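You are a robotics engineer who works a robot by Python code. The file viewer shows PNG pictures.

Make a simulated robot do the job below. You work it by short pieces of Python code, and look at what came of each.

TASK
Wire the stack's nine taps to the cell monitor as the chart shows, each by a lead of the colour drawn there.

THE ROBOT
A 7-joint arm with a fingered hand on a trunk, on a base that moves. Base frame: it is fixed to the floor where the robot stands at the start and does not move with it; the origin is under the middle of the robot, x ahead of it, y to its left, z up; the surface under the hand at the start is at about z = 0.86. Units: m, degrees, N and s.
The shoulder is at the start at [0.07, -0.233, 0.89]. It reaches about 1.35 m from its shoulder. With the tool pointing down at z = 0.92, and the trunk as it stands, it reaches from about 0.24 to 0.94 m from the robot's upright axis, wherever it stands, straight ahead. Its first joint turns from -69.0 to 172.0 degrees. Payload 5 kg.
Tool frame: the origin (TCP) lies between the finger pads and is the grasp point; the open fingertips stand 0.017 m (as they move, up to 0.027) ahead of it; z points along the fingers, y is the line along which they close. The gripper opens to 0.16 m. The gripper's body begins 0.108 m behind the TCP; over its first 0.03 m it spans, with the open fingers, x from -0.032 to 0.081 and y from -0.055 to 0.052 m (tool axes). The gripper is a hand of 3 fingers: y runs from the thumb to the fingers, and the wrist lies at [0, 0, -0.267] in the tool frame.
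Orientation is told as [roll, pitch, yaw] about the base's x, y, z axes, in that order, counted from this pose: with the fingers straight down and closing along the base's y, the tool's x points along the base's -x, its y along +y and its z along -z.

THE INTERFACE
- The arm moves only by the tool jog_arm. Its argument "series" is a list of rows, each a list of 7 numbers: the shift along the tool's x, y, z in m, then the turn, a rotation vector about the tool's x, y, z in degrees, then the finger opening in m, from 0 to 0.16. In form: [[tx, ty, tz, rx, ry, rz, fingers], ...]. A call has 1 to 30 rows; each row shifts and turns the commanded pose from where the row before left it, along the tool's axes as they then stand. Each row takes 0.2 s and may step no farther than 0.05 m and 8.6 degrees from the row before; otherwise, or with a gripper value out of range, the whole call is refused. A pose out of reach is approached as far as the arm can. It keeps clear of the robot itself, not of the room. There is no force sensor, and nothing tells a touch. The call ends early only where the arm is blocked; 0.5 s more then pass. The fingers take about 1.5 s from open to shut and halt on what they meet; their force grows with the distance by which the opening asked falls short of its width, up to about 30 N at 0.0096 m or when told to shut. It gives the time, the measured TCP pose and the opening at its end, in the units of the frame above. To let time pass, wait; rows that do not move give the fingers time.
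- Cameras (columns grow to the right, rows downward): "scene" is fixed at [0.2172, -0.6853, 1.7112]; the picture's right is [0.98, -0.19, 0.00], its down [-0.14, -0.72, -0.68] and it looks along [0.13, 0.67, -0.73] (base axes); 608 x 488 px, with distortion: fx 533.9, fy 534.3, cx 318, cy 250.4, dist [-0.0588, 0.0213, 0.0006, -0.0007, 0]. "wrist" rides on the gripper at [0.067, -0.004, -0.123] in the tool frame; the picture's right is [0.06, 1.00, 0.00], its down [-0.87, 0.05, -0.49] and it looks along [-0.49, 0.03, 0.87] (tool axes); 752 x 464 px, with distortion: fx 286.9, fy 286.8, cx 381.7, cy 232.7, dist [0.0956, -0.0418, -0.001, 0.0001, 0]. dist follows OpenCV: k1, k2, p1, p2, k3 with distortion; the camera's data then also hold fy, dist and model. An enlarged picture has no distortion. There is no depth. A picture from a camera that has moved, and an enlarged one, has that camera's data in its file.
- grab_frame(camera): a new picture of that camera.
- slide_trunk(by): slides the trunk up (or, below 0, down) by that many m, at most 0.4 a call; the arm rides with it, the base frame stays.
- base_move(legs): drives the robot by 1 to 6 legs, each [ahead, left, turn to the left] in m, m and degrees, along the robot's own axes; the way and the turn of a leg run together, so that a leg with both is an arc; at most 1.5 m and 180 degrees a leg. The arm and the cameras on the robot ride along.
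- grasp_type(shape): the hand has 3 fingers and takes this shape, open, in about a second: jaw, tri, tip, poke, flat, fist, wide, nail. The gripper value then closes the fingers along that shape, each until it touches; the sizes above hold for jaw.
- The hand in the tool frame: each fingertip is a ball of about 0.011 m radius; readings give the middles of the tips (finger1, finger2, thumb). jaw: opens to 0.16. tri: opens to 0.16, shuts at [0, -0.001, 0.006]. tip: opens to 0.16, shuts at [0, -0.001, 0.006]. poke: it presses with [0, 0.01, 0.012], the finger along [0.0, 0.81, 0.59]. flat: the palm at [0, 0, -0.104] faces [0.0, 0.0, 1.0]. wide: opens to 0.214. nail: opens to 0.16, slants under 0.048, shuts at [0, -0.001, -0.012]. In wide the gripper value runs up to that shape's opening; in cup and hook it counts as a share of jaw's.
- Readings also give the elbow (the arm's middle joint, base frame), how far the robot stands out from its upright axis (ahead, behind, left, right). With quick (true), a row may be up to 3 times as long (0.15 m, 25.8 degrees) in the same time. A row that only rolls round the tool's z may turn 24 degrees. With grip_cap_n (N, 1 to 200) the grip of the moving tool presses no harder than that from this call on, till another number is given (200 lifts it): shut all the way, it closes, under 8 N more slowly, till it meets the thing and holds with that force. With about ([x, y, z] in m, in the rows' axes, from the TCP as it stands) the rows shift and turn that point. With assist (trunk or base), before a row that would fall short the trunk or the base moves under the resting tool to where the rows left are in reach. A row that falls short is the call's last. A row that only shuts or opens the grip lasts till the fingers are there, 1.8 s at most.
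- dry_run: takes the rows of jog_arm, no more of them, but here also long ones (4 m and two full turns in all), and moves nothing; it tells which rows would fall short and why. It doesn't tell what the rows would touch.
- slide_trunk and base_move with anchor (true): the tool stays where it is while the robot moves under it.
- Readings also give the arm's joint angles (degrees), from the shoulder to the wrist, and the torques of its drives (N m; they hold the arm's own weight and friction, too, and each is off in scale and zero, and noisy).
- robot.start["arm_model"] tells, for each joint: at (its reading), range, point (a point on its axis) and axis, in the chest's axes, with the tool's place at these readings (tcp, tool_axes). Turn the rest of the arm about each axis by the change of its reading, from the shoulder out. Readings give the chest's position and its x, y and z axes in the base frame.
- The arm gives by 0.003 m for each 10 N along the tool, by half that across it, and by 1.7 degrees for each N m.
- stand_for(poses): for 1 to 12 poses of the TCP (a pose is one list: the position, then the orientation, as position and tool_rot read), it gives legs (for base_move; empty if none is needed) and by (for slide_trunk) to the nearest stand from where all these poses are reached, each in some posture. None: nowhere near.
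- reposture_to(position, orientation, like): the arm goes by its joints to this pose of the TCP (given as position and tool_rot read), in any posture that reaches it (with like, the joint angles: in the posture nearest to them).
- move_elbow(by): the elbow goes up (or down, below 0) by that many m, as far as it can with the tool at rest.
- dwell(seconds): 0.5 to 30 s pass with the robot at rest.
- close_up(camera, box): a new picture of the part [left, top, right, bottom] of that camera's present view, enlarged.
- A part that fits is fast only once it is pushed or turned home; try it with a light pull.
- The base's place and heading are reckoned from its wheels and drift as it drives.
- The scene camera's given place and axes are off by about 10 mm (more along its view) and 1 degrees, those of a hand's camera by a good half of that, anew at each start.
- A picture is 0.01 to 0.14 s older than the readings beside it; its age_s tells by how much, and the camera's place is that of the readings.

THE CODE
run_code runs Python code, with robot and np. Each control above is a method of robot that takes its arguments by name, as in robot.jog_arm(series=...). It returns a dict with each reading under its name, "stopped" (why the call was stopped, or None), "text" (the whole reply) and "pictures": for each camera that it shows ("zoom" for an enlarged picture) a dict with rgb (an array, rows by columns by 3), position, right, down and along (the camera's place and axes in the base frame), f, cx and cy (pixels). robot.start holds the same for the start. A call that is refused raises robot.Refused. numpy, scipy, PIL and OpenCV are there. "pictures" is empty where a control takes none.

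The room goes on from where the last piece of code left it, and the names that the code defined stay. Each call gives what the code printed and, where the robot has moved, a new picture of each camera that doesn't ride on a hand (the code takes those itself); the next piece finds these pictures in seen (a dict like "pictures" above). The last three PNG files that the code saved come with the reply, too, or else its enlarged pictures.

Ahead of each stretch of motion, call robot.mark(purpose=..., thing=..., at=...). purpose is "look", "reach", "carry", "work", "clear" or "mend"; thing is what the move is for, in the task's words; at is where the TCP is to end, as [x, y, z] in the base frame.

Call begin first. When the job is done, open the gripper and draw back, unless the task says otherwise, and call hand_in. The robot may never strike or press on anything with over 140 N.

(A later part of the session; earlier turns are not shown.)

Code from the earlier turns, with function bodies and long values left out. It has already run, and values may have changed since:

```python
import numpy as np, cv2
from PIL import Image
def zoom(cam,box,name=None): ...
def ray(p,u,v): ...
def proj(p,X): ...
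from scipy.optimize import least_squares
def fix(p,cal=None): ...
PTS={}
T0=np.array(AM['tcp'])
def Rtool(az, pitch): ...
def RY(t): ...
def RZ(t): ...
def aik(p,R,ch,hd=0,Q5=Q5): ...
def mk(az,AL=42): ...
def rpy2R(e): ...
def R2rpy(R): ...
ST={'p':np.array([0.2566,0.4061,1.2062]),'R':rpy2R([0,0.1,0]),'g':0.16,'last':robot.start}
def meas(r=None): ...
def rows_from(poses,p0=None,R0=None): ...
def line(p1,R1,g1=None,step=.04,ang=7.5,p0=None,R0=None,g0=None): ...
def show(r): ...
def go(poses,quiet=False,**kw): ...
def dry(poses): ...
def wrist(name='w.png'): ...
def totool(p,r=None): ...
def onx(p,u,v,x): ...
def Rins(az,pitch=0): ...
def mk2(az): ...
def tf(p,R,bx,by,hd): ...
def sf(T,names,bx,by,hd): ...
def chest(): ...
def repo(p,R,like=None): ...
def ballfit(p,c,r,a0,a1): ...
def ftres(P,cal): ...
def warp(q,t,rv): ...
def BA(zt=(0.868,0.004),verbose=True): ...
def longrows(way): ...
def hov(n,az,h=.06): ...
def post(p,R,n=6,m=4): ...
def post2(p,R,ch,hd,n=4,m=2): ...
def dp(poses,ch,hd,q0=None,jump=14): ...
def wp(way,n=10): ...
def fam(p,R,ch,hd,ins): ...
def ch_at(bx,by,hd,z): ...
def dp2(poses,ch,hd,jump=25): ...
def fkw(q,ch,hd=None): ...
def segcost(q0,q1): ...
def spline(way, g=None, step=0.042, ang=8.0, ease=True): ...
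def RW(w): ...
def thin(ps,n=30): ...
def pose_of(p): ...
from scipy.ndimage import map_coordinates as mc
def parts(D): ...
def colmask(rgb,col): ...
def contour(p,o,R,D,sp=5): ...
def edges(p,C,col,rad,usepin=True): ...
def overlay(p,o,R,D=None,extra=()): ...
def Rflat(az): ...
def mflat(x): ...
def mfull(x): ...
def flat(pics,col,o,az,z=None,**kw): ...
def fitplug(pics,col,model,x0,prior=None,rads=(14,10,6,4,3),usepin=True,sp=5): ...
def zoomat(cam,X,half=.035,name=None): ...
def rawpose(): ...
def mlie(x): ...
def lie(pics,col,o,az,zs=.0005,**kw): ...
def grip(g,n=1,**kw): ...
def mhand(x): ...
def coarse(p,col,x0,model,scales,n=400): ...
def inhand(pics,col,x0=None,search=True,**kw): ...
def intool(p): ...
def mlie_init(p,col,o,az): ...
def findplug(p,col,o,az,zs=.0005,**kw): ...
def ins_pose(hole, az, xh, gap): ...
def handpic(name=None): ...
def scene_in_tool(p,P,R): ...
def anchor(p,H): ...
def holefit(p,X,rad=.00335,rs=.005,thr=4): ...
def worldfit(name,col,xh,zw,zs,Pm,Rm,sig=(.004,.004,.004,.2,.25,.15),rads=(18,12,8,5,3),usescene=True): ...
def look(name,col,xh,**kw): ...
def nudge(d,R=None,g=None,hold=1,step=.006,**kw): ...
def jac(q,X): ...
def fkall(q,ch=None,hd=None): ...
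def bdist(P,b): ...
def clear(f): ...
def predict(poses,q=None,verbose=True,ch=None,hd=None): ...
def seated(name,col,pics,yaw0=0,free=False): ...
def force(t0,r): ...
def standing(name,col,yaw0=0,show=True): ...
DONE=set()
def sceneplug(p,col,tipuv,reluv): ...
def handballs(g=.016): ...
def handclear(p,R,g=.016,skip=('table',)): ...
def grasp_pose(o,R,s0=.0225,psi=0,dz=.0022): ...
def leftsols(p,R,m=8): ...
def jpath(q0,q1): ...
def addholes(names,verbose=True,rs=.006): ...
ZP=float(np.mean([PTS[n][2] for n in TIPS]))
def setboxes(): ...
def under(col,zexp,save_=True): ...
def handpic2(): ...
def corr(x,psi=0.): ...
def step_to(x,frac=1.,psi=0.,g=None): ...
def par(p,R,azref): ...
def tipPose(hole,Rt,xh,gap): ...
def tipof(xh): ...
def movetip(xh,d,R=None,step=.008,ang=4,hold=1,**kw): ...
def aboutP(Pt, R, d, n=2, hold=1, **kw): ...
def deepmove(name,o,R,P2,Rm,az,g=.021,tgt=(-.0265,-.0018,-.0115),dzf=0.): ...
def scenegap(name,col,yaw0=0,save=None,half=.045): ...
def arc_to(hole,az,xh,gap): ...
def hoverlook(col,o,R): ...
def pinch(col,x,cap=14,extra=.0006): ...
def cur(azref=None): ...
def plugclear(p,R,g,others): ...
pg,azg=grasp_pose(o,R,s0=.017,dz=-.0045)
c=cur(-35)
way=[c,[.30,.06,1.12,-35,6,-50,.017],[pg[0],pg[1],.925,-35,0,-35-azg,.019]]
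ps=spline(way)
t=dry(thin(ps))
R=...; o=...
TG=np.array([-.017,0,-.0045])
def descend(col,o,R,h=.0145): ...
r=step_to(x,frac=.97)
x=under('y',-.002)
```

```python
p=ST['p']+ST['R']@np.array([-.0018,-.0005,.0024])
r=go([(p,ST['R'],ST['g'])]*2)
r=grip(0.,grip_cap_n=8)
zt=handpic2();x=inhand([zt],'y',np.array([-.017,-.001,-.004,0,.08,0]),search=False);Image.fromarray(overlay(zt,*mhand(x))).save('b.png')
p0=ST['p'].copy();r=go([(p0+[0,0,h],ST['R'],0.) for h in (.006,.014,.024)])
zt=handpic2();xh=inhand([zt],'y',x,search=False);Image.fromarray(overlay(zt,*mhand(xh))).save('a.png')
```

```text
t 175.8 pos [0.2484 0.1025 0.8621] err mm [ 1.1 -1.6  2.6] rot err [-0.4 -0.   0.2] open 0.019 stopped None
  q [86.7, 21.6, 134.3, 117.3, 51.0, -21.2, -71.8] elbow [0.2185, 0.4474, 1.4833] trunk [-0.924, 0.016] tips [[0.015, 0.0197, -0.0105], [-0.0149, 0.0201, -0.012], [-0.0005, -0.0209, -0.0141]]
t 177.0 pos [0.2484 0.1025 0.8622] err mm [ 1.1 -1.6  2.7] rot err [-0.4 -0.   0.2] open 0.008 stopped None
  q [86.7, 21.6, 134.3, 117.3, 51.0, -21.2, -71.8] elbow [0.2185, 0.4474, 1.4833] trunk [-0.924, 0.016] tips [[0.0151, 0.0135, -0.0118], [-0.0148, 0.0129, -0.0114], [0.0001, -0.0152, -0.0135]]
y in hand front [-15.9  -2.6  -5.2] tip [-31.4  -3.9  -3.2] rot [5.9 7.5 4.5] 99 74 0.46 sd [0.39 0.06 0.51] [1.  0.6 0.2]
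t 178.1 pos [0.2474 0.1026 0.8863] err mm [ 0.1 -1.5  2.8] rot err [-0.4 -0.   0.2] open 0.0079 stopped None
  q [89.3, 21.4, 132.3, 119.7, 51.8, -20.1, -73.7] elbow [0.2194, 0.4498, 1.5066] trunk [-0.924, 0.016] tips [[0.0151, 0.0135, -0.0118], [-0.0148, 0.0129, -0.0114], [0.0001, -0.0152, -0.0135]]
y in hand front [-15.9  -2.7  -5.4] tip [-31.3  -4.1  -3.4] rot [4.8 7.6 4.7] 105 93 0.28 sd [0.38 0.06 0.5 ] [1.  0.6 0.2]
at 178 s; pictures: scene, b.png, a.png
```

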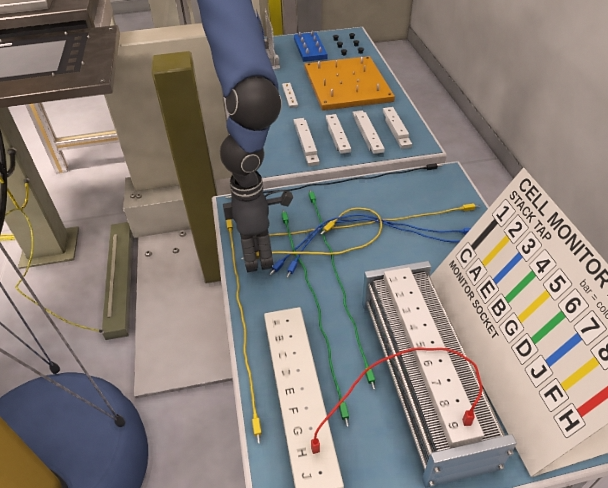

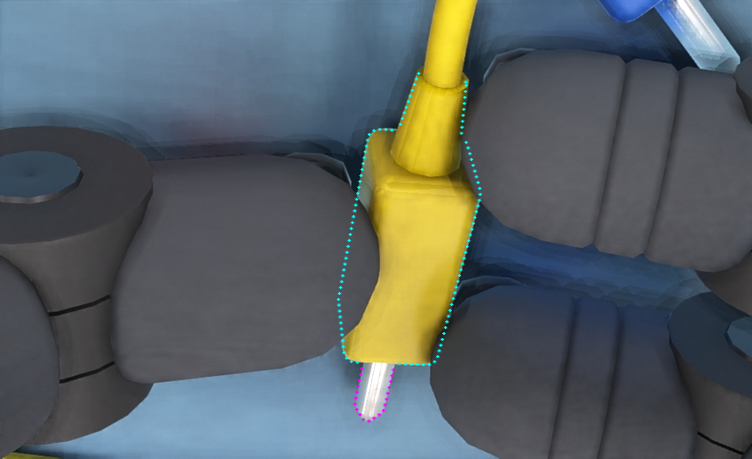

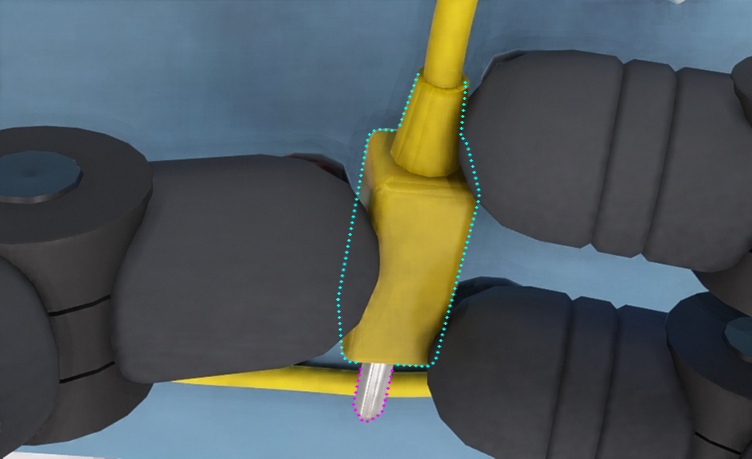

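```python
robot.mark(purpose="carry",thing="yellow lead to socket G",at=[.28,-.30,.955])
c=cur(0)
way=[c,[.28,.11,1.03,0,0,0,0.],[.36,.17,1.25,0,0,0,0.],[.395,.225,1.385,0,0,0,0.]]
ps=spline(way,step=.035);t=dry(thin(ps));print(len(ps),t);predict(ps)
if t.startswith('every') and len(ps)<22:
    r=go(ps+[ps[-1]])
    zt=handpic2();xh=inhand([zt],'y',xh,search=False);Image.fromarray(overlay(zt,*mhand(xh))).save('a.png')
    z=zoom('scene',[250,160,420,296],'b.png')
```

```text
17 every row is in reach
fingertips at the last pose, as now bent (base frame): [[0.408, 0.212, 1.399], [0.378, 0.213, 1.399], [0.393, 0.242, 1.401]]
pred q [129.   3.  98. 114.  63.  30. -60.] E [0.05 0.46 1.88] P5 [0.354 0.201 1.733] end (530, 'chart') worst (157, 'table')
t 182.6 pos [0.3938 0.2256 1.3853] err mm [-1.2  0.6  0.3] rot err [-0.2 -0.1  0.1] open 0.0077 stopped None
  q [127.1, 2.7, 95.8, 113.9, 66.2, 30.1, -59.1] elbow [0.0391, 0.474, 1.8658] trunk [-0.924, 0.016] tips [[0.0154, 0.0126, -0.0116], [-0.0148, 0.0129, -0.0114], [0.0001, -0.0152, -0.0135]]
y in hand front [-15.7  -3.1  -6. ] tip [-31.1  -4.6  -4.3] rot [4.1 6.5 5.3] 104 92 0.26 sd [0.4  0.05 0.52] [0.9 0.7 0.1]
at 184 s; pictures: scene, a.png, b.png
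```

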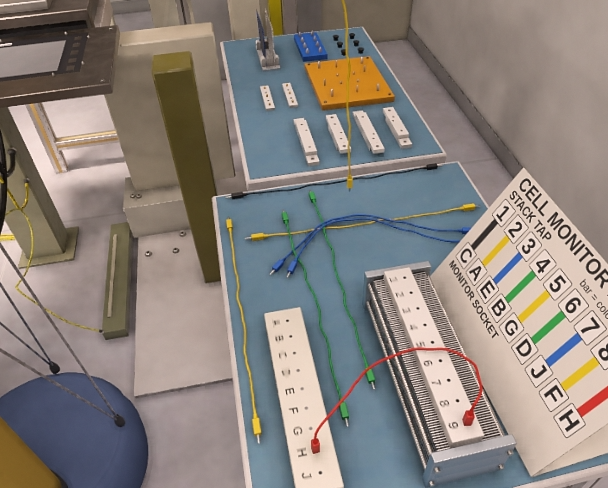

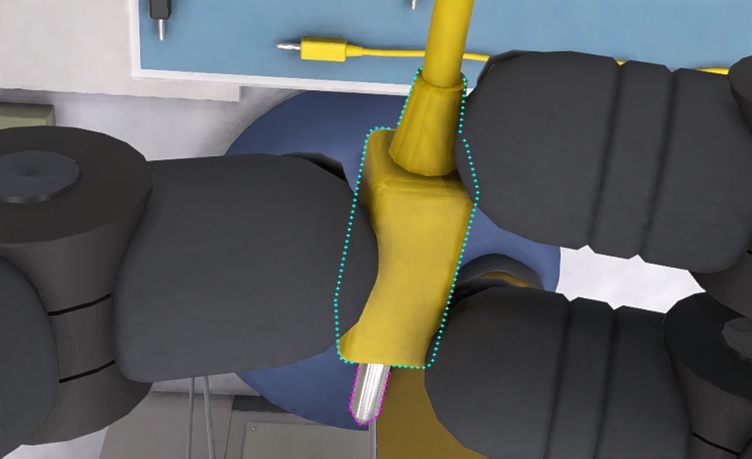

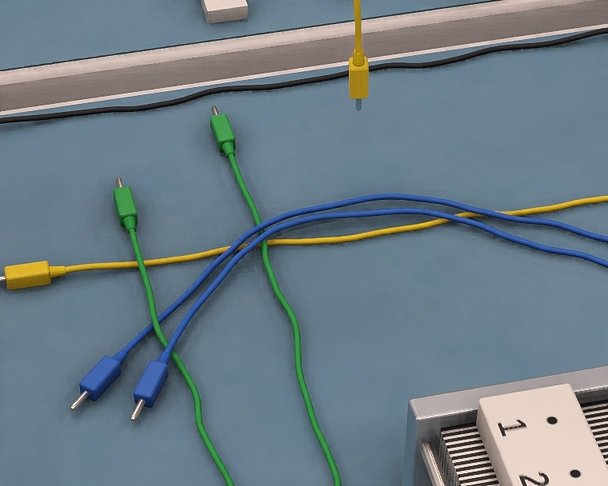

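```python
def ony(p,u,v,y):
    o,d=ray(p,u,v);return o+d*(y-o[1])/d[1]
zb=fix(z)
for y in (.21,.225,.24): print(y,ony(zb,359,109,y),ony(zb,358,57,y))
ph,Rh=ins_pose(PTS['mG'],150,xh,.012);e=par(ph,Rh,-30);print(e)
print(handclear(ph-[0,0,.012+.006],Rh,.008))
c=cur(0)
way=[c,[.41,.125,1.33,-3,4,0,0.],[.385,.02,1.24,-12,28,0,0.],[.355,-.13,1.14,-24,65,-2,0.],[.315,-.26,1.04,-30,92,e[5],0.],e[:6]+[0.]]
ps=spline(way,step=.035);t=dry(thin(ps));print(len(ps),t);predict(ps)
for p_,R_,_ in ps[::2]: print(np.round(p_,3),round(np.linalg.norm(p_-[.48,.11,.861]),3))
```

```text
0.21 [0.4785 0.21   0.9413] [0.4765 0.21   0.9826]
0.225 [0.4828 0.225  0.9285] [0.4808 0.225  0.9704]
0.24 [0.4871 0.24   0.9156] [0.4851 0.24   0.9582]
[0.2873860278093709, -0.30765255109500217, 0.9485423350960848, -30.301425912564355, 83.74523274826596, -5.512597185880541, 0.0]
[('monitor', 2.0), ('mH', 5.8), ('stack', 137.8)]
22 every row is in reach
fingertips at the last pose, as now bent (base frame): [[0.272, -0.313, 0.969], [0.267, -0.314, 0.94], [0.282, -0.288, 0.952]]
pred q [ 28.   2. 144. 108. -52. -18.  70.] E [-0.07  0.3   1.02] P5 [-0.017 -0.121  0.959] end (59, 'monitor') worst (59, 'monitor')
[0.402 0.195 1.371] 0.523
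[0.41  0.138 1.338] 0.483
[0.404 0.085 1.298] 0.444
[0.389 0.037 1.254] 0.41
[ 0.378 -0.016  1.215] 0.389
[ 0.367 -0.072  1.179] 0.383
[ 0.356 -0.127  1.142] 0.388
[ 0.342 -0.181  1.106] 0.405
[ 0.325 -0.233  1.068] 0.429
[ 0.308 -0.275  1.019] 0.45
[ 0.291 -0.303  0.961] 0.465
at 186 s; pictures: scene
```

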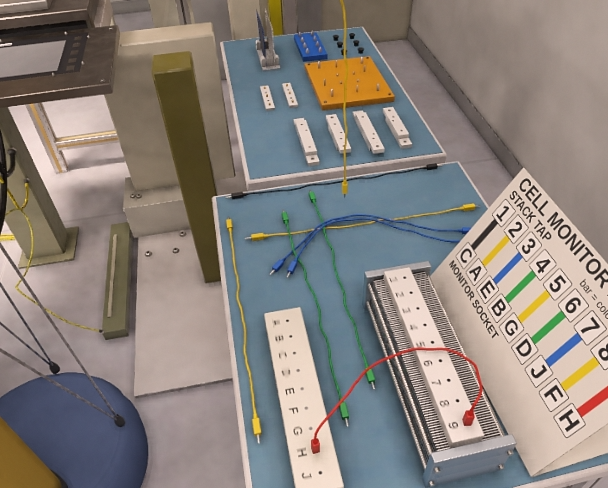

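```python
way=[c,[.405,.125,1.335,-3,4,-3,0.],[.38,.0,1.28,-12,28,-22,0.],[.35,-.14,1.195,-24,60,-36,0.],[.315,-.265,1.065,-30,80,-20,0.],e[:6]+[0.]]
ps=spline(way,step=.032);t=dry(thin(ps));print(len(ps),t);predict(ps)
if t.startswith('every') and len(ps)<30:
    robot.mark(purpose="carry",thing="yellow lead to socket G",at=[float(v) for v in ph])
    r=go(ps)
    xh,d,ax=look('mG','y',xh,sig=(.002,.002,.002,.1,.1,.1))
```

```text
24 would fall short: row 14 (row 14: the arm can't take that pose from this posture; short by 0.008 m and 1.0 degrees; another posture of the arm reaches the last pose; with assist the robot looks for a place from which the rows are in reach)
fingertips at the last pose, as now bent (base frame): [[0.271, -0.313, 0.97], [0.267, -0.314, 0.94], [0.282, -0.288, 0.952]]
pred q [ 40.  31. 174. 105. -87. -36.  58.] E [0.17 0.22 1.14] P5 [ 0.001 -0.112  0.936] end (59, 'monitor') worst (59, 'monitor')
at 187 s; pictures: scene
```

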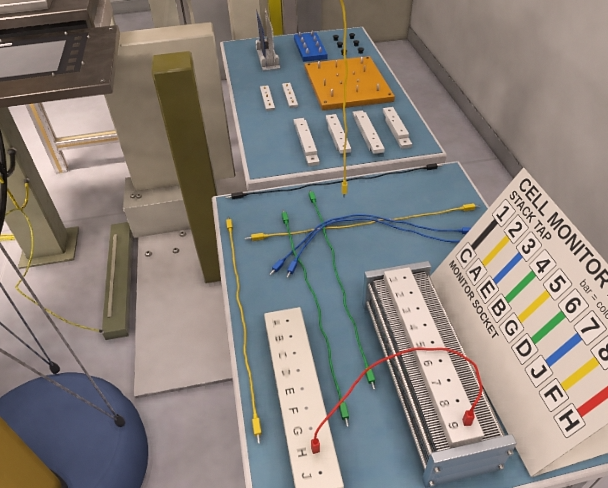

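```python
way=[c,[.405,.125,1.335,-3,2,-3,0.],[.385,.0,1.28,-12,16,-22,0.],[.36,-.14,1.19,-24,42,-36,0.],[.32,-.265,1.06,-30,70,-20,0.],e[:6]+[0.]]
ps=spline(way,step=.032);t=dry(thin(ps));print(len(ps),t);predict(ps)
if t.startswith('every') and len(ps)<30:
    robot.mark(purpose="carry",thing="yellow lead to socket G",at=[float(v) for v in ph])
    r=go(ps)
    xh,d,ax=look('mG','y',xh,sig=(.002,.002,.002,.1,.1,.1))
```

```text
24 every row is in reach
fingertips at the last pose, as now bent (base frame): [[0.271, -0.313, 0.97], [0.267, -0.314, 0.94], [0.282, -0.288, 0.952]]
pred q [ 180.   95.   76.  110.    7. -108.  -88.] E [ 0.27 -0.16  1.45] P5 [ 0.098 -0.183  1.062] end (59, 'monitor') worst (59, 'monitor')
t 194.9 pos [ 0.288  -0.3088  0.9497] err mm [ 0.6 -1.1  1.2] rot err [-0.5 -0.2 -0.2] open 0.0061 stopped None
  q [150.7, 94.5, 108.5, 110.6, 0.5, -108.9, -85.4] elbow [0.2563, -0.1818, 1.4615] trunk [-0.924, 0.016] tips [[0.0154, 0.0126, -0.0116], [-0.0148, 0.0129, -0.0114], [0.0, -0.016, -0.0131]]
hand [-16.1  -3.2  -4.4] [5.6 6.9 4.8] (wrist only [-16.4  -3.1  -4.1] [6.1 6.5 4.9] ) 107 93 0.29 anchor [ 0.2 -2.5  1.4] sd [0.1 0.1 0.1]
tip-hole mm [ 2.9 -4.6 12.9] front-hole [ 2.8 -4.4 28.5] lean deg [-0.4  0.9] tcp [ 0.2887 -0.3111  0.9501]
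at 195 s; pictures: scene, a.png, b.png
```

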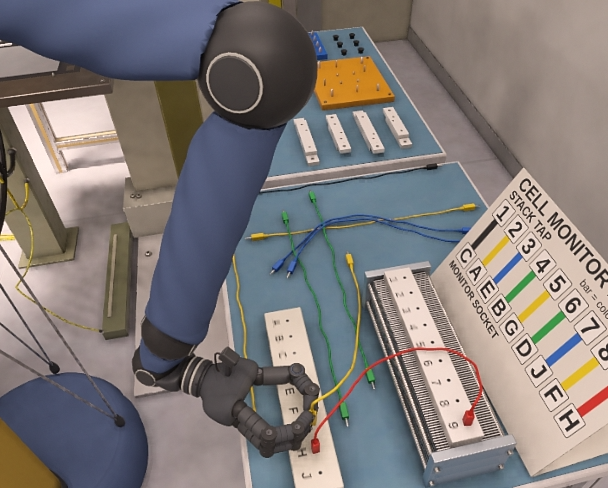

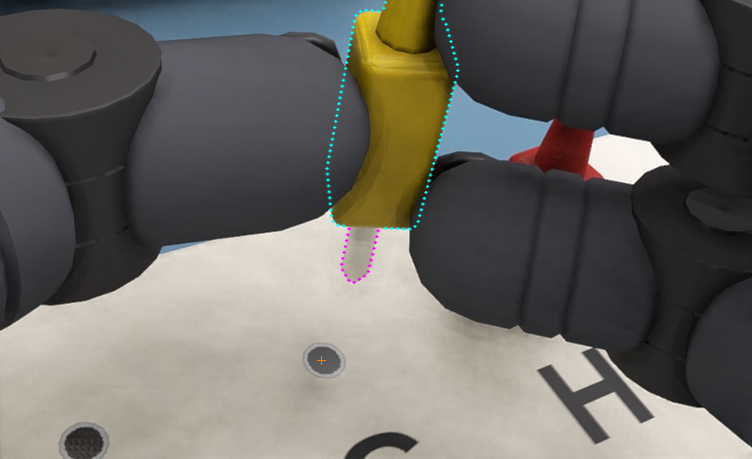

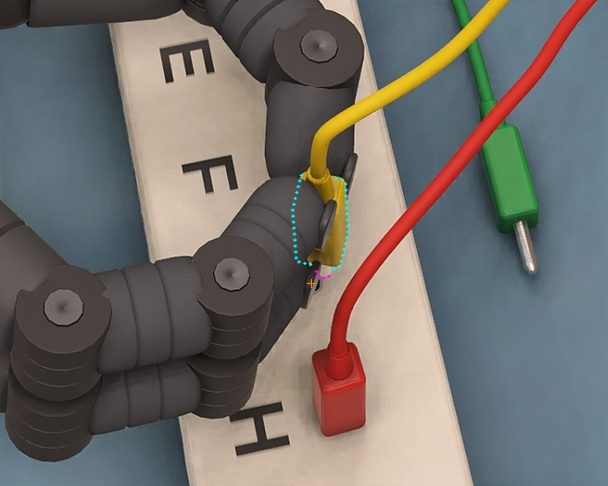

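```python
r=movetip(xh,-d+[0,-.0003,.0025])
xh,d,ax=look('mG','y',xh,sig=(.002,.002,.002,.1,.1,.1))
```

```text
t 195.6 pos [ 0.2845 -0.3049  0.939 ] err mm [ 0.  -1.6  0.9] rot err [-0.5 -0.1 -0.2] open 0.0061 stopped None
  q [151.3, 95.7, 108.7, 109.9, -0.5, -109.4, -85.2] elbow [0.2516, -0.1816, 1.4505] trunk [-0.924, 0.016] tips [[0.0154, 0.0126, -0.0116], [-0.0148, 0.0129, -0.0114], [0.0, -0.016, -0.0131]]
hand [-16.5  -3.1  -3.9] [5.9 6.6 4.8] (wrist only [-16.5  -3.1  -3.9] [6.3 6.3 5. ] ) 98 89 0.35 anchor [-0.9 -1.2  0.1] sd [0.1 0.1 0.1]
tip-hole mm [-1.3  0.   2.5] front-hole [-1.4  0.2 18.1] lean deg [-0.2  0.8] tcp [ 0.2843 -0.3062  0.9401]
at 196 s; pictures: scene, a.png, b.png
```

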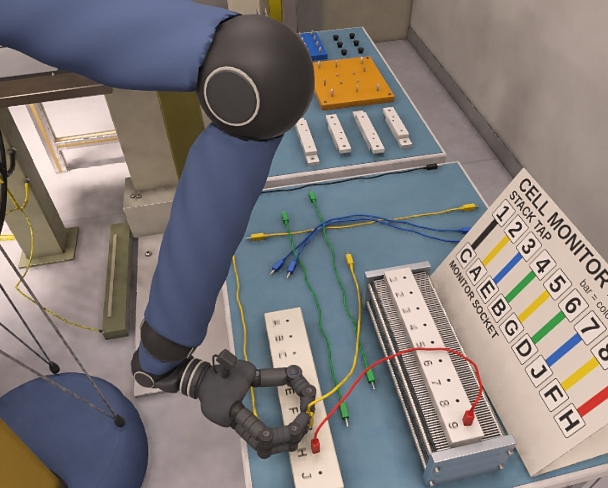

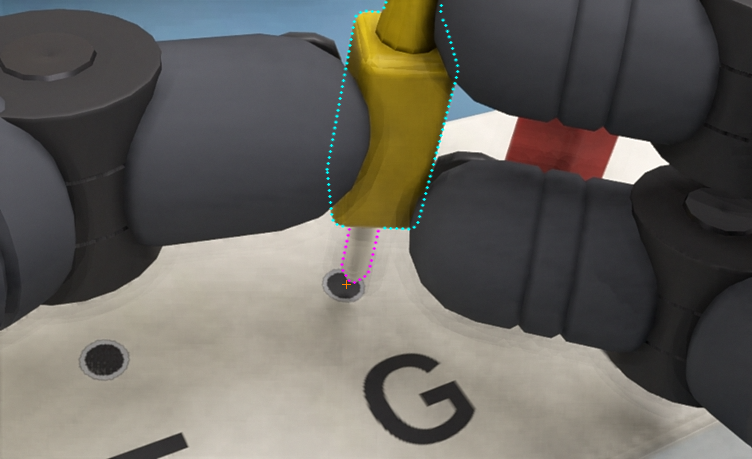

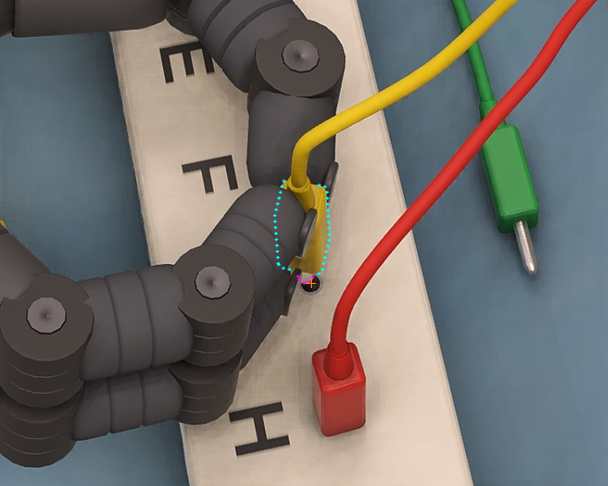

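```python
holefit0=holefit
def holefit(p,X,rad=.0030,rs=.005,thr=4,dbg=False):
    h=holefit0(p,X,rad=rad,rs=rs)
    if h is None: return None
    u=proj(p,X)[0];a=np.radians(np.arange(0,360,7.5));C=np.c_[np.cos(a),np.sin(a),0*a]
    D=(proj(p,X+C*.003)-u)/.003
    g=cv2.GaussianBlur(p['rgb'].astype(np.float32).mean(2),(0,0),.7);c=h[0].copy();r0=rad
    for it in range(3):
        rr=r0+np.linspace(-.00055,.0007,26);P=c+D[:,None,:]*rr[None,:,None]
        v=np.log(mc(g,[P[...,1],P[...,0]],order=1,mode='nearest')+10);gr=np.gradient(v,axis=1)
        k=gr.argmax(1);ok=(k>0)&(k<25)&(gr.max(1)>.004)
        if ok.sum()<16: return h
        E=P[np.arange(len(a)),k][ok];T=np.roll(D,-1,0)-np.roll(D,1,0);N=np.c_[T[:,1],-T[:,0]];N=(N/np.linalg.norm(N,axis=1)[:,None])[ok]
        s=least_squares(lambda x:np.r_[((x[:2]+D[ok]*x[2]*1e-3-E)*N).sum(1),(x[2]-rad*1e3)*5],[*c,r0*1e3],loss='cauchy',f_scale=.5);c=s.x[:2];r0=s.x[2]*1e-3
    if dbg: print('r',r0,c,h,ok.sum())
    return c,h[1]
zw=handpic()
for n in ('mG','mF'): print(holefit(zw,PTS[n],dbg=True))
xh,d,ax=look('mG','y',xh,sig=(.002,.002,.002,.1,.1,.1))
```

```text
(array([343.5455, 284.7251]), np.float64(0.9166666666666666))
(array([103.9618, 359.1545]), np.float64(1.0))
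hand [-16.4  -3.1  -4. ] [6.1 6.7 4.8] (wrist only [-18.1  -3.2  -3.6] [ 4.1 11.4  3.9] ) 94 88 0.3 anchor [-0.9 -1.5  0.2] sd [0.1 0.1 0.1]
tip-hole mm [-1.4 -0.2  2.7] front-hole [-1.5 -0.  18.3] lean deg [-0.2  0.8] tcp [ 0.2842 -0.3065  0.9402]
at 196 s; pictures: a.png, b.png
```

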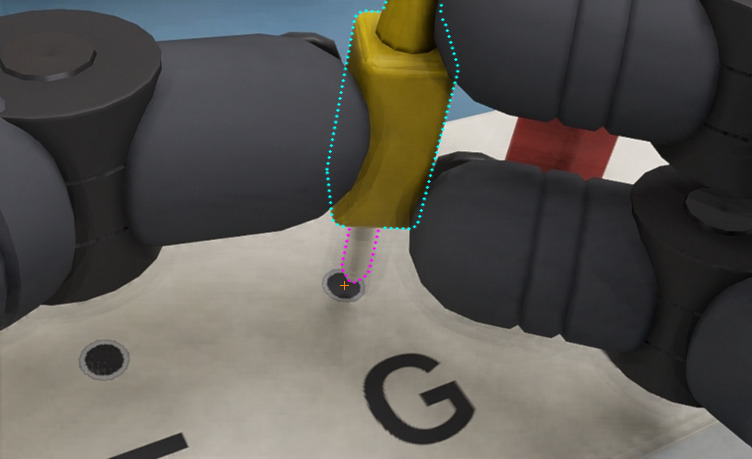

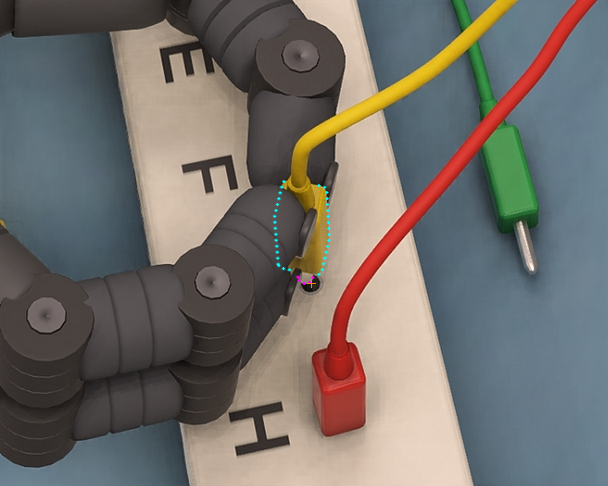

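```python
robot.mark(purpose="work",thing="yellow plug into socket G",at=[.286,-.305,.932])
def enter(d,ax,depth=.006,first=.0012):
    t0=ST['last']['joint torques'];Rr=ST['R']
    p1=ST['p']-d+ax*first;p2=p1-ax*(first+depth)
    r=go([(p1,Rr,0.),((p1+p2)/2,Rr,0.),(p2,Rr,0.),(p2,Rr,0.)]);force(t0,r);return r
r=enter(d,ax)
xh,d,ax=look('mG','y',xh,sig=(.002,.002,.002,.1,.1,.1))
```

```text
t 196.6 pos [ 0.2845 -0.3051  0.9332] err mm [-1.4 -1.9  3.8] rot err [-0.5 -0.2 -0.3] open 0.0061 stopped None
  q [151.6, 96.3, 108.8, 108.9, -1.1, -109.1, -85.1] elbow [0.2488, -0.1833, 1.442] trunk [-0.924, 0.016] tips [[0.0154, 0.0126, -0.0116], [-0.0148, 0.0129, -0.0114], [0.0, -0.016, -0.0131]]
  force on hand N [-1.5  0.6  2.3]
hand [-16.8  -3.1  -3.3] [6.8 6.6 5. ] (wrist only [-16.3  -3.   -3.2] [ 4.4 12.5  3.7] ) 96 84 0.34 anchor [ 0.3 -1.3  1.1] sd [0.2 0.1 0.2]
tip-hole mm [-0.2  0.1 -4.6] front-hole [-0.3  0.3 11. ] lean deg [-0.2  0.6] tcp [ 0.2849 -0.3058  0.9333]
at 197 s; pictures: scene, a.png, b.png
```

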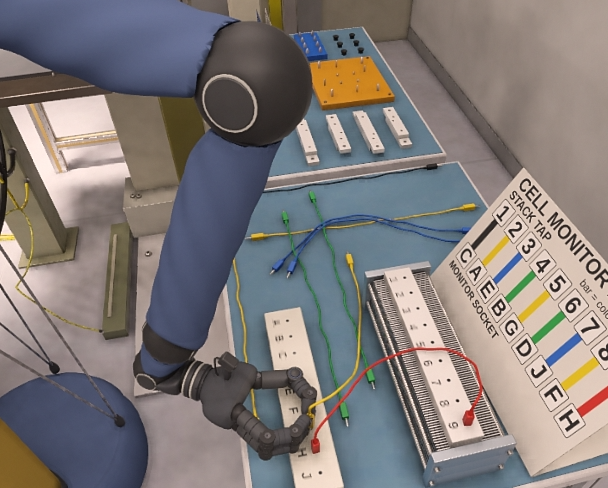

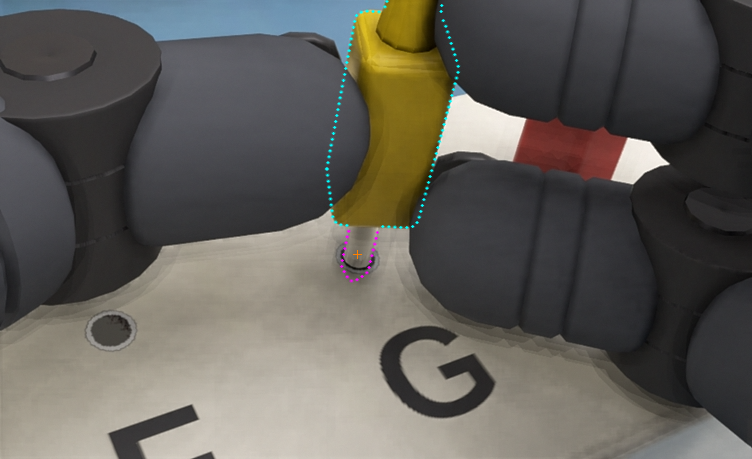

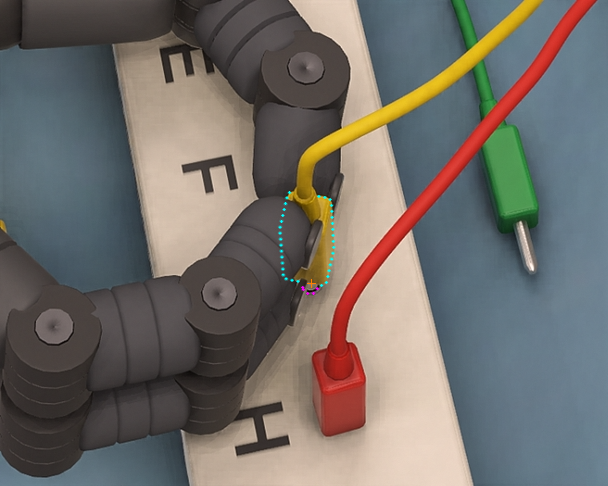

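```python
t0=ST['last']['joint torques']
r=nudge([0,0,-.005],step=.003);force(t0,r)
xh,d,ax=look('mG','y',xh,sig=(.002,.002,.002,.1,.1,.1))
```

```text
t 197.3 pos [ 0.2852 -0.3045  0.9285] err mm [-0.7 -1.3  4.1] rot err [-0.5 -0.2  0. ] open 0.006 stopped None
  q [151.8, 96.8, 108.8, 108.5, -1.5, -109.0, -84.9] elbow [0.2513, -0.1859, 1.4404] trunk [-0.924, 0.016] tips [[0.0154, 0.0126, -0.0116], [-0.0154, 0.013, -0.0122], [0.0, -0.016, -0.0131]]
  force on hand N [0.8 0.2 0.2]
hand [-15.1  -2.8  -3. ] [ 0.7 21.   2.5] (wrist only [-16.2  -2.8  -1.4] [ 1.6 22.4  2.5] ) 82 53 0.52 anchor [-0.3 -1.7  0.9] sd [0.2 0.1 0.2]
tip-hole mm [ 3.5 -2.9 -7.5] front-hole [ 0.3 -0.2  7.6] lean deg [-11.5  10. ] tcp [ 0.2852 -0.306   0.9282]
at 197 s; pictures: scene, a.png, b.png
```

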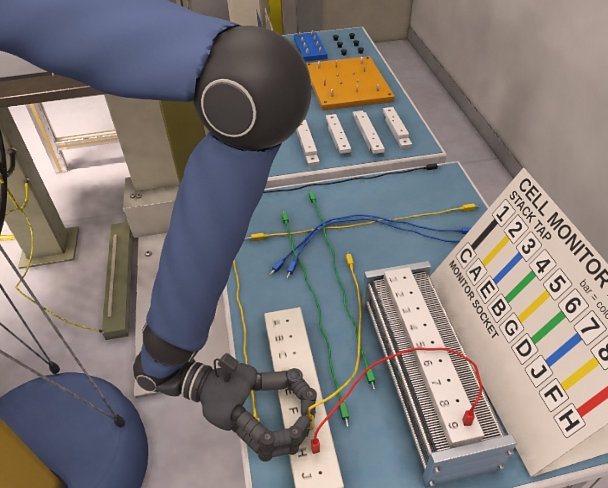

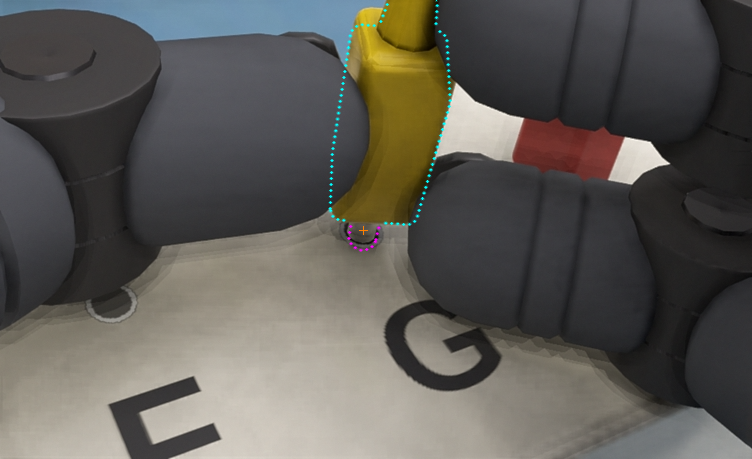

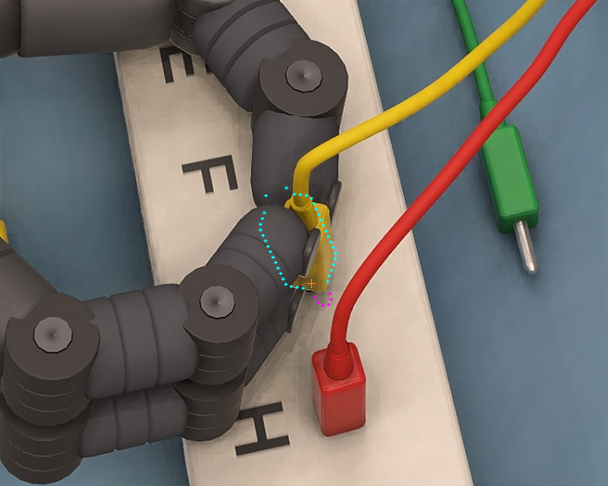

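```python
xh=np.r_[np.array([-16.2,-3.1,-4.0])*1e-3,np.radians([6,6.6,4.9])]
def regrip(xh,g=.015,fx=-.0285,fwd=.003,cap=20,az=None):
    o,R,_=mhand(xh);Rr=ST['R'];up=Rr@R[:,0]*(o[0]-fx);f=Rr[:,2]*[1,1,0]*fwd
    Pm,Rm=rawpose();p0=ST['p'].copy();lag=np.array([0,0,.002])
    ps=[(p0,Rr,.009),(p0+lag,Rr,g),(p0+lag+up*.5+f*.5,Rr,g),(p0+lag+up+f,Rr,g),(p0+lag+up+f,Rr,g)]
    print('clear',handclear(Pm+up+f,Rr,g)[:2],handclear(Pm+f*.5+up*.1,Rr,g)[:2])
    return ps
ps=regrip(xh)
r=go(ps)
o,R,P2,Rm=standing('mG','y',-35)
```

```text
clear [('mH', 6.6), ('monitor', 11.4)] [('monitor', 0.4), ('mH', 6.2)]
t 198.6 pos [ 0.2861 -0.3058  0.9422] err mm [-2.4 -1.2  3.5] rot err [-0.5 -0.1  0.1] open 0.0148 stopped None
  q [151.1, 95.2, 108.6, 110.0, -0.2, -109.0, -85.2] elbow [0.2552, -0.1825, 1.453] trunk [-0.924, 0.016] tips [[0.0152, 0.0188, -0.0113], [-0.0155, 0.0185, -0.0117], [-0.0007, -0.021, -0.0131]]
mG gap mm 7.28 yaw -22 tilt [-0.3  1.9] off [ 0.01 -0.02] 120 111 0.26 sd 0.15
anchors [[0.0, -2.0, 0.5], [0.3, -1.6, 1.1]] plug in tool [-30.6  -6.3  -3.8] [8.3 4.8 4.3] tcp [ 0.2862 -0.3086  0.9435]
at 199 s; pictures: scene, a.png, b.png
```

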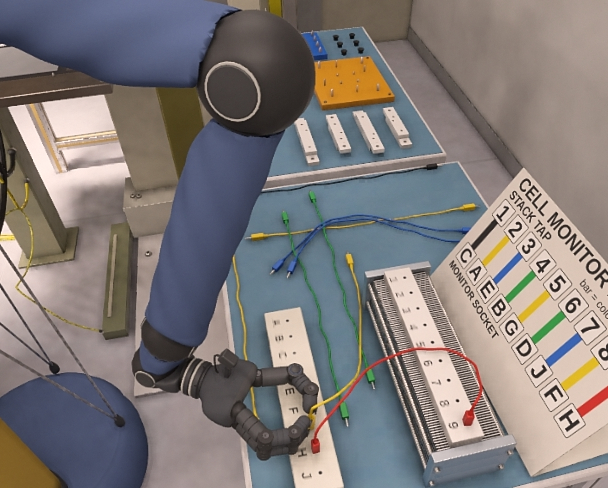

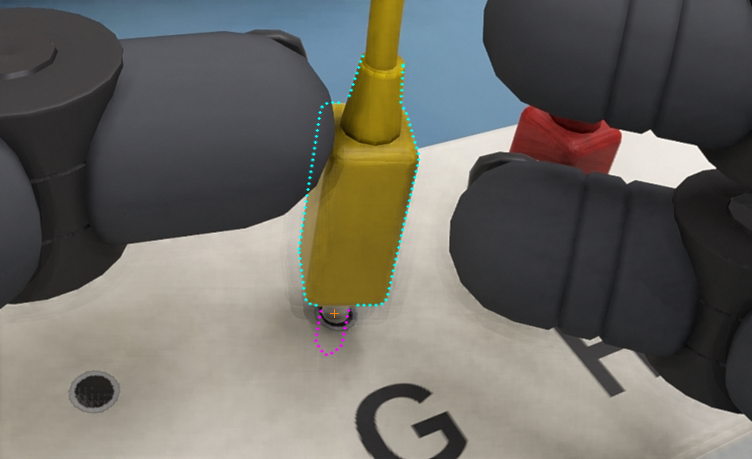

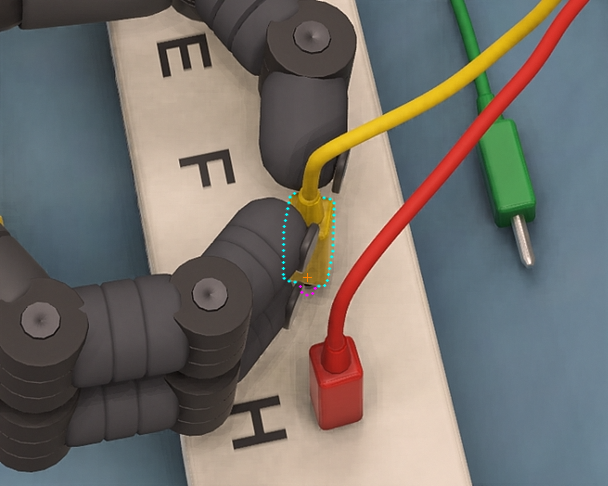

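```python
def settle(o,R,P2,Rm,fx=-.0283,ymid=-.0015,zmid=-.009):
    # shift the hand so that the plug's front is at fx and its axis passes (ymid,zmid) at the pads
    f=Rm.T@(o-P2);a=Rm.T@R[:,0];m=f+a*.021
    return Rm@np.array([f[0]-fx,m[1]-ymid,m[2]-zmid])
dd=settle(o,R,P2,Rm);print(dd)
p1=ST['p']+dd;r=go([(p1,ST['R'],ST['g'])]*2,quiet=True)
r=grip(0.,grip_cap_n=20);r=grip(0.);t0=r['joint torques']
z=handpic('c.png');Pa,_=rawpose()
p0=ST['p'].copy();Rr=ST['R']
r=go([(p0+[0,0,-h],Rr,0.) for h in (.004,.008,.012,.015,.015)]);force(t0,r);Pb,_=rawpose();print(Pa,Pb,(Pb-Pa)*1000)
z=handpic('a.png')
```

```text
[ 0.0043  0.0008 -0.0029]
t 200.0 pos [ 0.2913 -0.3046  0.9407] err mm [-1.5 -0.8  4.9] rot err [-0.5 -0.  -0.1] open 0.0059 stopped None
  q [151.2, 95.3, 108.8, 109.5, -0.2, -108.6, -85.6] elbow [0.2554, -0.1826, 1.454] trunk [-0.924, 0.016] tips [[0.0148, 0.0082, -0.011], [-0.0156, 0.0158, -0.0121], [0.0004, -0.0179, -0.0131]]
t 200.9 pos [ 0.2916 -0.3045  0.9408] err mm [-1.2 -0.7  5. ] rot err [-0.4 -0.2 -0.1] open 0.0032 stopped None
  q [151.2, 95.3, 108.9, 109.4, -0.1, -108.5, -85.6] elbow [0.2554, -0.1826, 1.454] trunk [-0.924, 0.016] tips [[0.0157, 0.0077, -0.0118], [-0.0144, 0.0129, -0.0134], [0.0005, -0.0145, -0.0137]]
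t 202.0 pos [ 0.2919 -0.3068  0.9326] err mm [-0.9 -3.  11.8] rot err [-0.5 -0.3  0.1] open 0.0032 stopped None
  q [151.9, 96.2, 108.8, 108.0, -1.5, -108.0, -85.1] elbow [0.251, -0.1862, 1.4469] trunk [-0.924, 0.016] tips [[0.0154, 0.0085, -0.0124], [-0.0152, 0.0129, -0.0118], [0.0005, -0.0145, -0.0137]]
  force on hand N [-3.5 -1.4 26.2]
[ 0.293  -0.3052  0.9394] [ 0.2912 -0.3058  0.9313] [-1.8252 -0.5954 -8.0395]
at 202 s; pictures: scene, c.png, a.png
```

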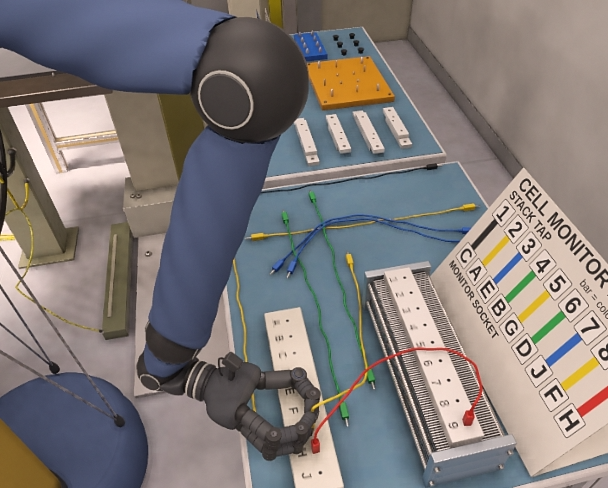

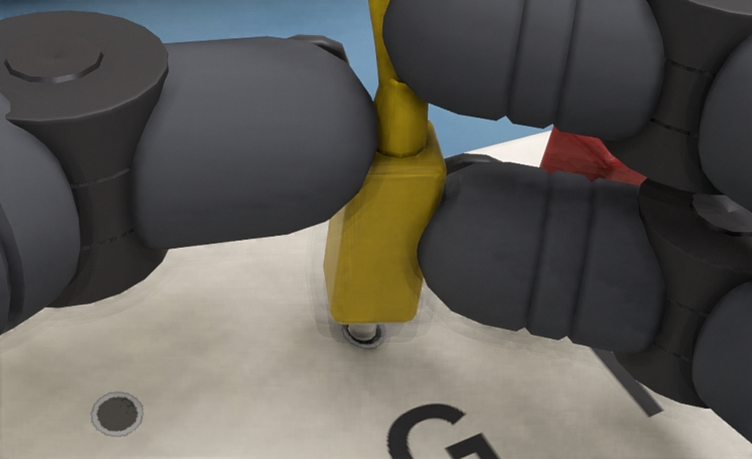

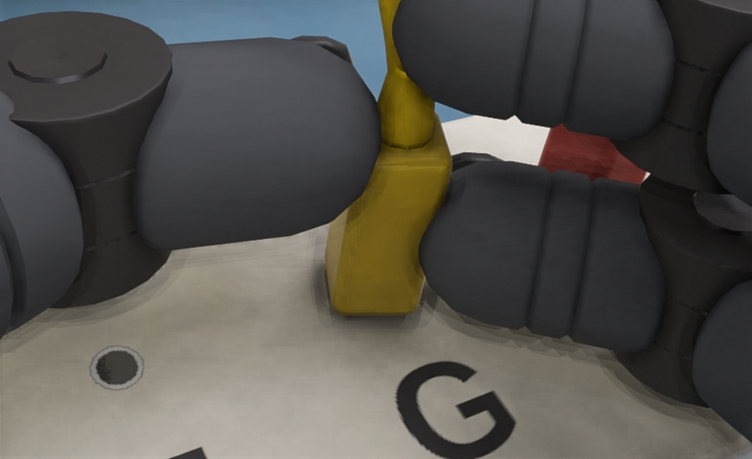

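```python
def release(name,col,yaw,rise=.0095,back=.022,g=.016):
    t0=T0
    r=nudge([0,0,rise],hold=0,quiet=True);force(t0,r)
    p0=ST['p'].copy();Rr=ST['R'];bk=-Rr[:,2]*[1,1,0];pe=p0+bk*back+[0,0,.008]
    robot.mark(purpose="clear",thing="plug in "+("tap " if name[0]=='s' else "socket ")+name[1],at=[float(v) for v in pe])
    r=go([(p0+[0,0,-.001],Rr,.008),(p0+[0,0,.000],Rr,g),(p0+bk*.008+[0,0,.003],Rr,g),(pe,Rr,g)])
    out=standing(name,col,yaw)
    return out
T0=t0
o,R,P2,Rm=release('mG','y',-25)
DONE.add('mG');scenegap('mG','y',-25,half=.08);
```

```text
force on hand N [-2.1 -0.9 -1.2]
t 203.8 pos [ 0.2725 -0.2919  0.9431] err mm [-1.4  0.9  4.8] rot err [-0.5 -0.  -0.1] open 0.0165 stopped None
  q [151.5, 95.9, 109.0, 111.4, -0.6, -111.0, -85.6] elbow [0.2517, -0.1861, 1.4486] trunk [-0.924, 0.016] tips [[0.0149, 0.0188, -0.0118], [-0.0152, 0.0184, -0.0117], [0.0005, -0.0207, -0.0124]]
mG gap mm 0.45 yaw -23 tilt [-0.9  1. ] off [0.16 0.09] 142 136 0.26 sd 0.15
anchors [[0.6, -1.8, 1.2], [1.2, -4.6, 3.9]] plug in tool [-35.1  -1.3  15.3] [7.5 5.8 4.2] tcp [ 0.2728 -0.2945  0.9427]
[[0.05, -0.14, -0.07], [0.16, -0.28, -0.09]]
mG gap mm 0.89 yaw -21 tilt [0.  0.1] off [ 0.18 -0.03] 33 31 0.62 sd 0.77
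at 204 s; pictures: scene, a.png, b.png
```

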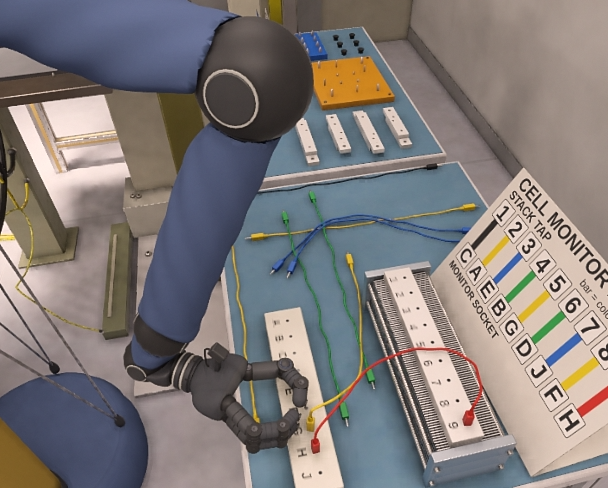

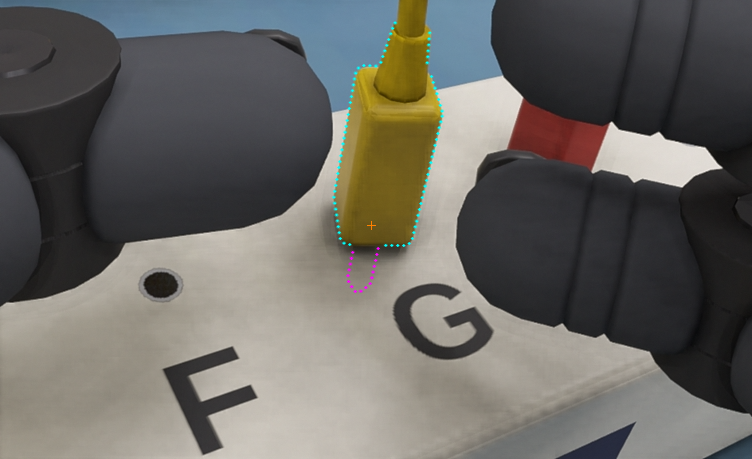

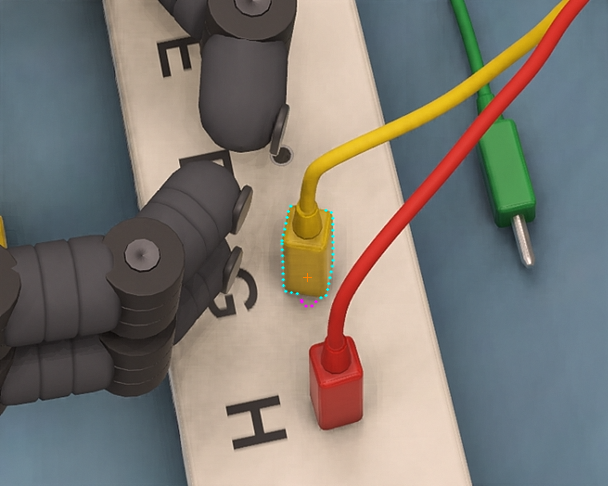

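```python
zs=zoomat('scene',PTS['mH']+[0,0.012,.006],.055,'c.png')
sh=[]
for n in ('mJ','mF'):
    h=holefit(zs,PTS[n],rs=.003,dbg=True)
    if h is not None:
        o_,d_=ray(zs,*h[0]);print(n,h,((PTS[n]-o_)-((PTS[n]-o_)@d_)*d_)*1000)
for n,cc,y in (('mH','r',0),('mG','y',-22)):
    for k in range(2):
        zs=zoomat('scene',PTS['mH']+[0,0.012,.006],.04)
        o_,R_=seated(n,cc,[zs],y,free=False)
z=zoomat('wrist',PTS['mG'],.012,'a.png')
```

```text
mJ (array([346.4168, 434.0252]), np.float64(1.0)) [ 0.0992 -0.2412 -0.0851]
mF (array([263.3561,  47.2821]), np.float64(0.8541666666666666)) [ 0.0119 -0.0153 -0.0071]
mH gap mm 0.38 yaw 3 tilt [0.1 0.1] off [ 0.08 -0.01] 43 37 0.44 sd 0.73
mH gap mm 0.43 yaw 3 tilt [0.1 0.1] off [ 0.07 -0.01] 43 38 0.53 sd 0.74
mG gap mm 1.11 yaw -22 tilt [0.  0.2] off [ 0.18 -0.03] 41 40 0.4 sd 0.66
mG gap mm 1.16 yaw -21 tilt [0.  0.1] off [ 0.19 -0.03] 41 38 0.44 sd 0.65
at 204 s; pictures: c.png, a.png
```

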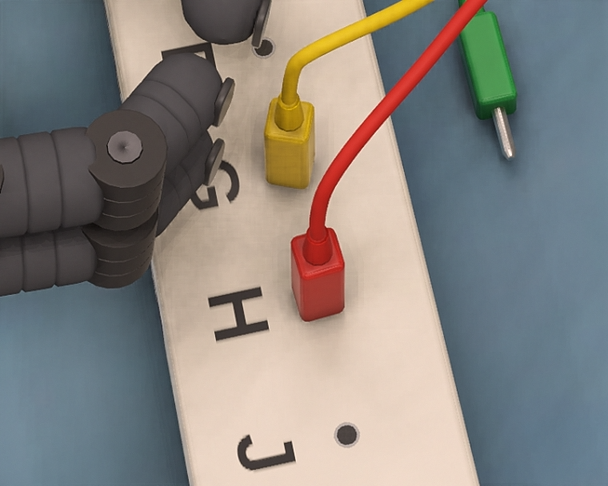

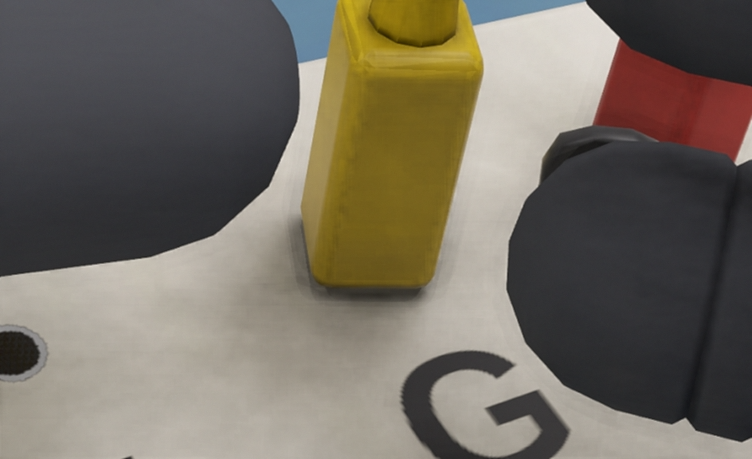

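```python
def guess(x,y,az):
    R=Rtool(az,0);return np.array([x,y,ZP]),R
o,R=guess(.2015,.2535,-90);pg,azg=grasp_pose(o,R,s0=-TG[0],dz=TG[2])
c=cur(-30);print(c)
way=[c,[.265,-.27,1.02,-33,74,-3,.017],[.24,-.08,1.08,-55,38,0,.019],[.205,.17,1.02,-85,6,0,.019],[pg[0],pg[1],.925,azg,0,0,.019]]
ps=spline(way);t=dry(thin(ps));print(len(ps),t);q=predict(ps)
z=zoom('scene',[300,235,400,315],'b.png')
```

```text
[0.2739340679025259, -0.2927952246735394, 0.9382790268175552, -30.301425912564355, 83.74523274826595, -5.512597185880538, 0.016]
18 would fall short: row 5, 6, 7, 8, 9, 10, 11, 12, 13, 14, 15, 16, 17 (row 5: joint 1, 5 at its end (1 is at the shoulder); short by 0.007 m and 2.0 degrees; another posture of the arm reaches the last pose; with assist the robot looks for a place from which the rows are in reach)
fingertips at the last pose, as now bent (base frame): [[0.181, 0.221, 0.938], [0.181, 0.251, 0.938], [0.22, 0.236, 0.939]]
pred q [ 178.  110.  136.  121.  122. -140. -181.] E [ 0.25 -0.12  1.31] P5 [0.141 0.237 1.12 ] end (166, 'table') worst (96, 'monitor')
at 204 s; pictures: scene, b.png
```

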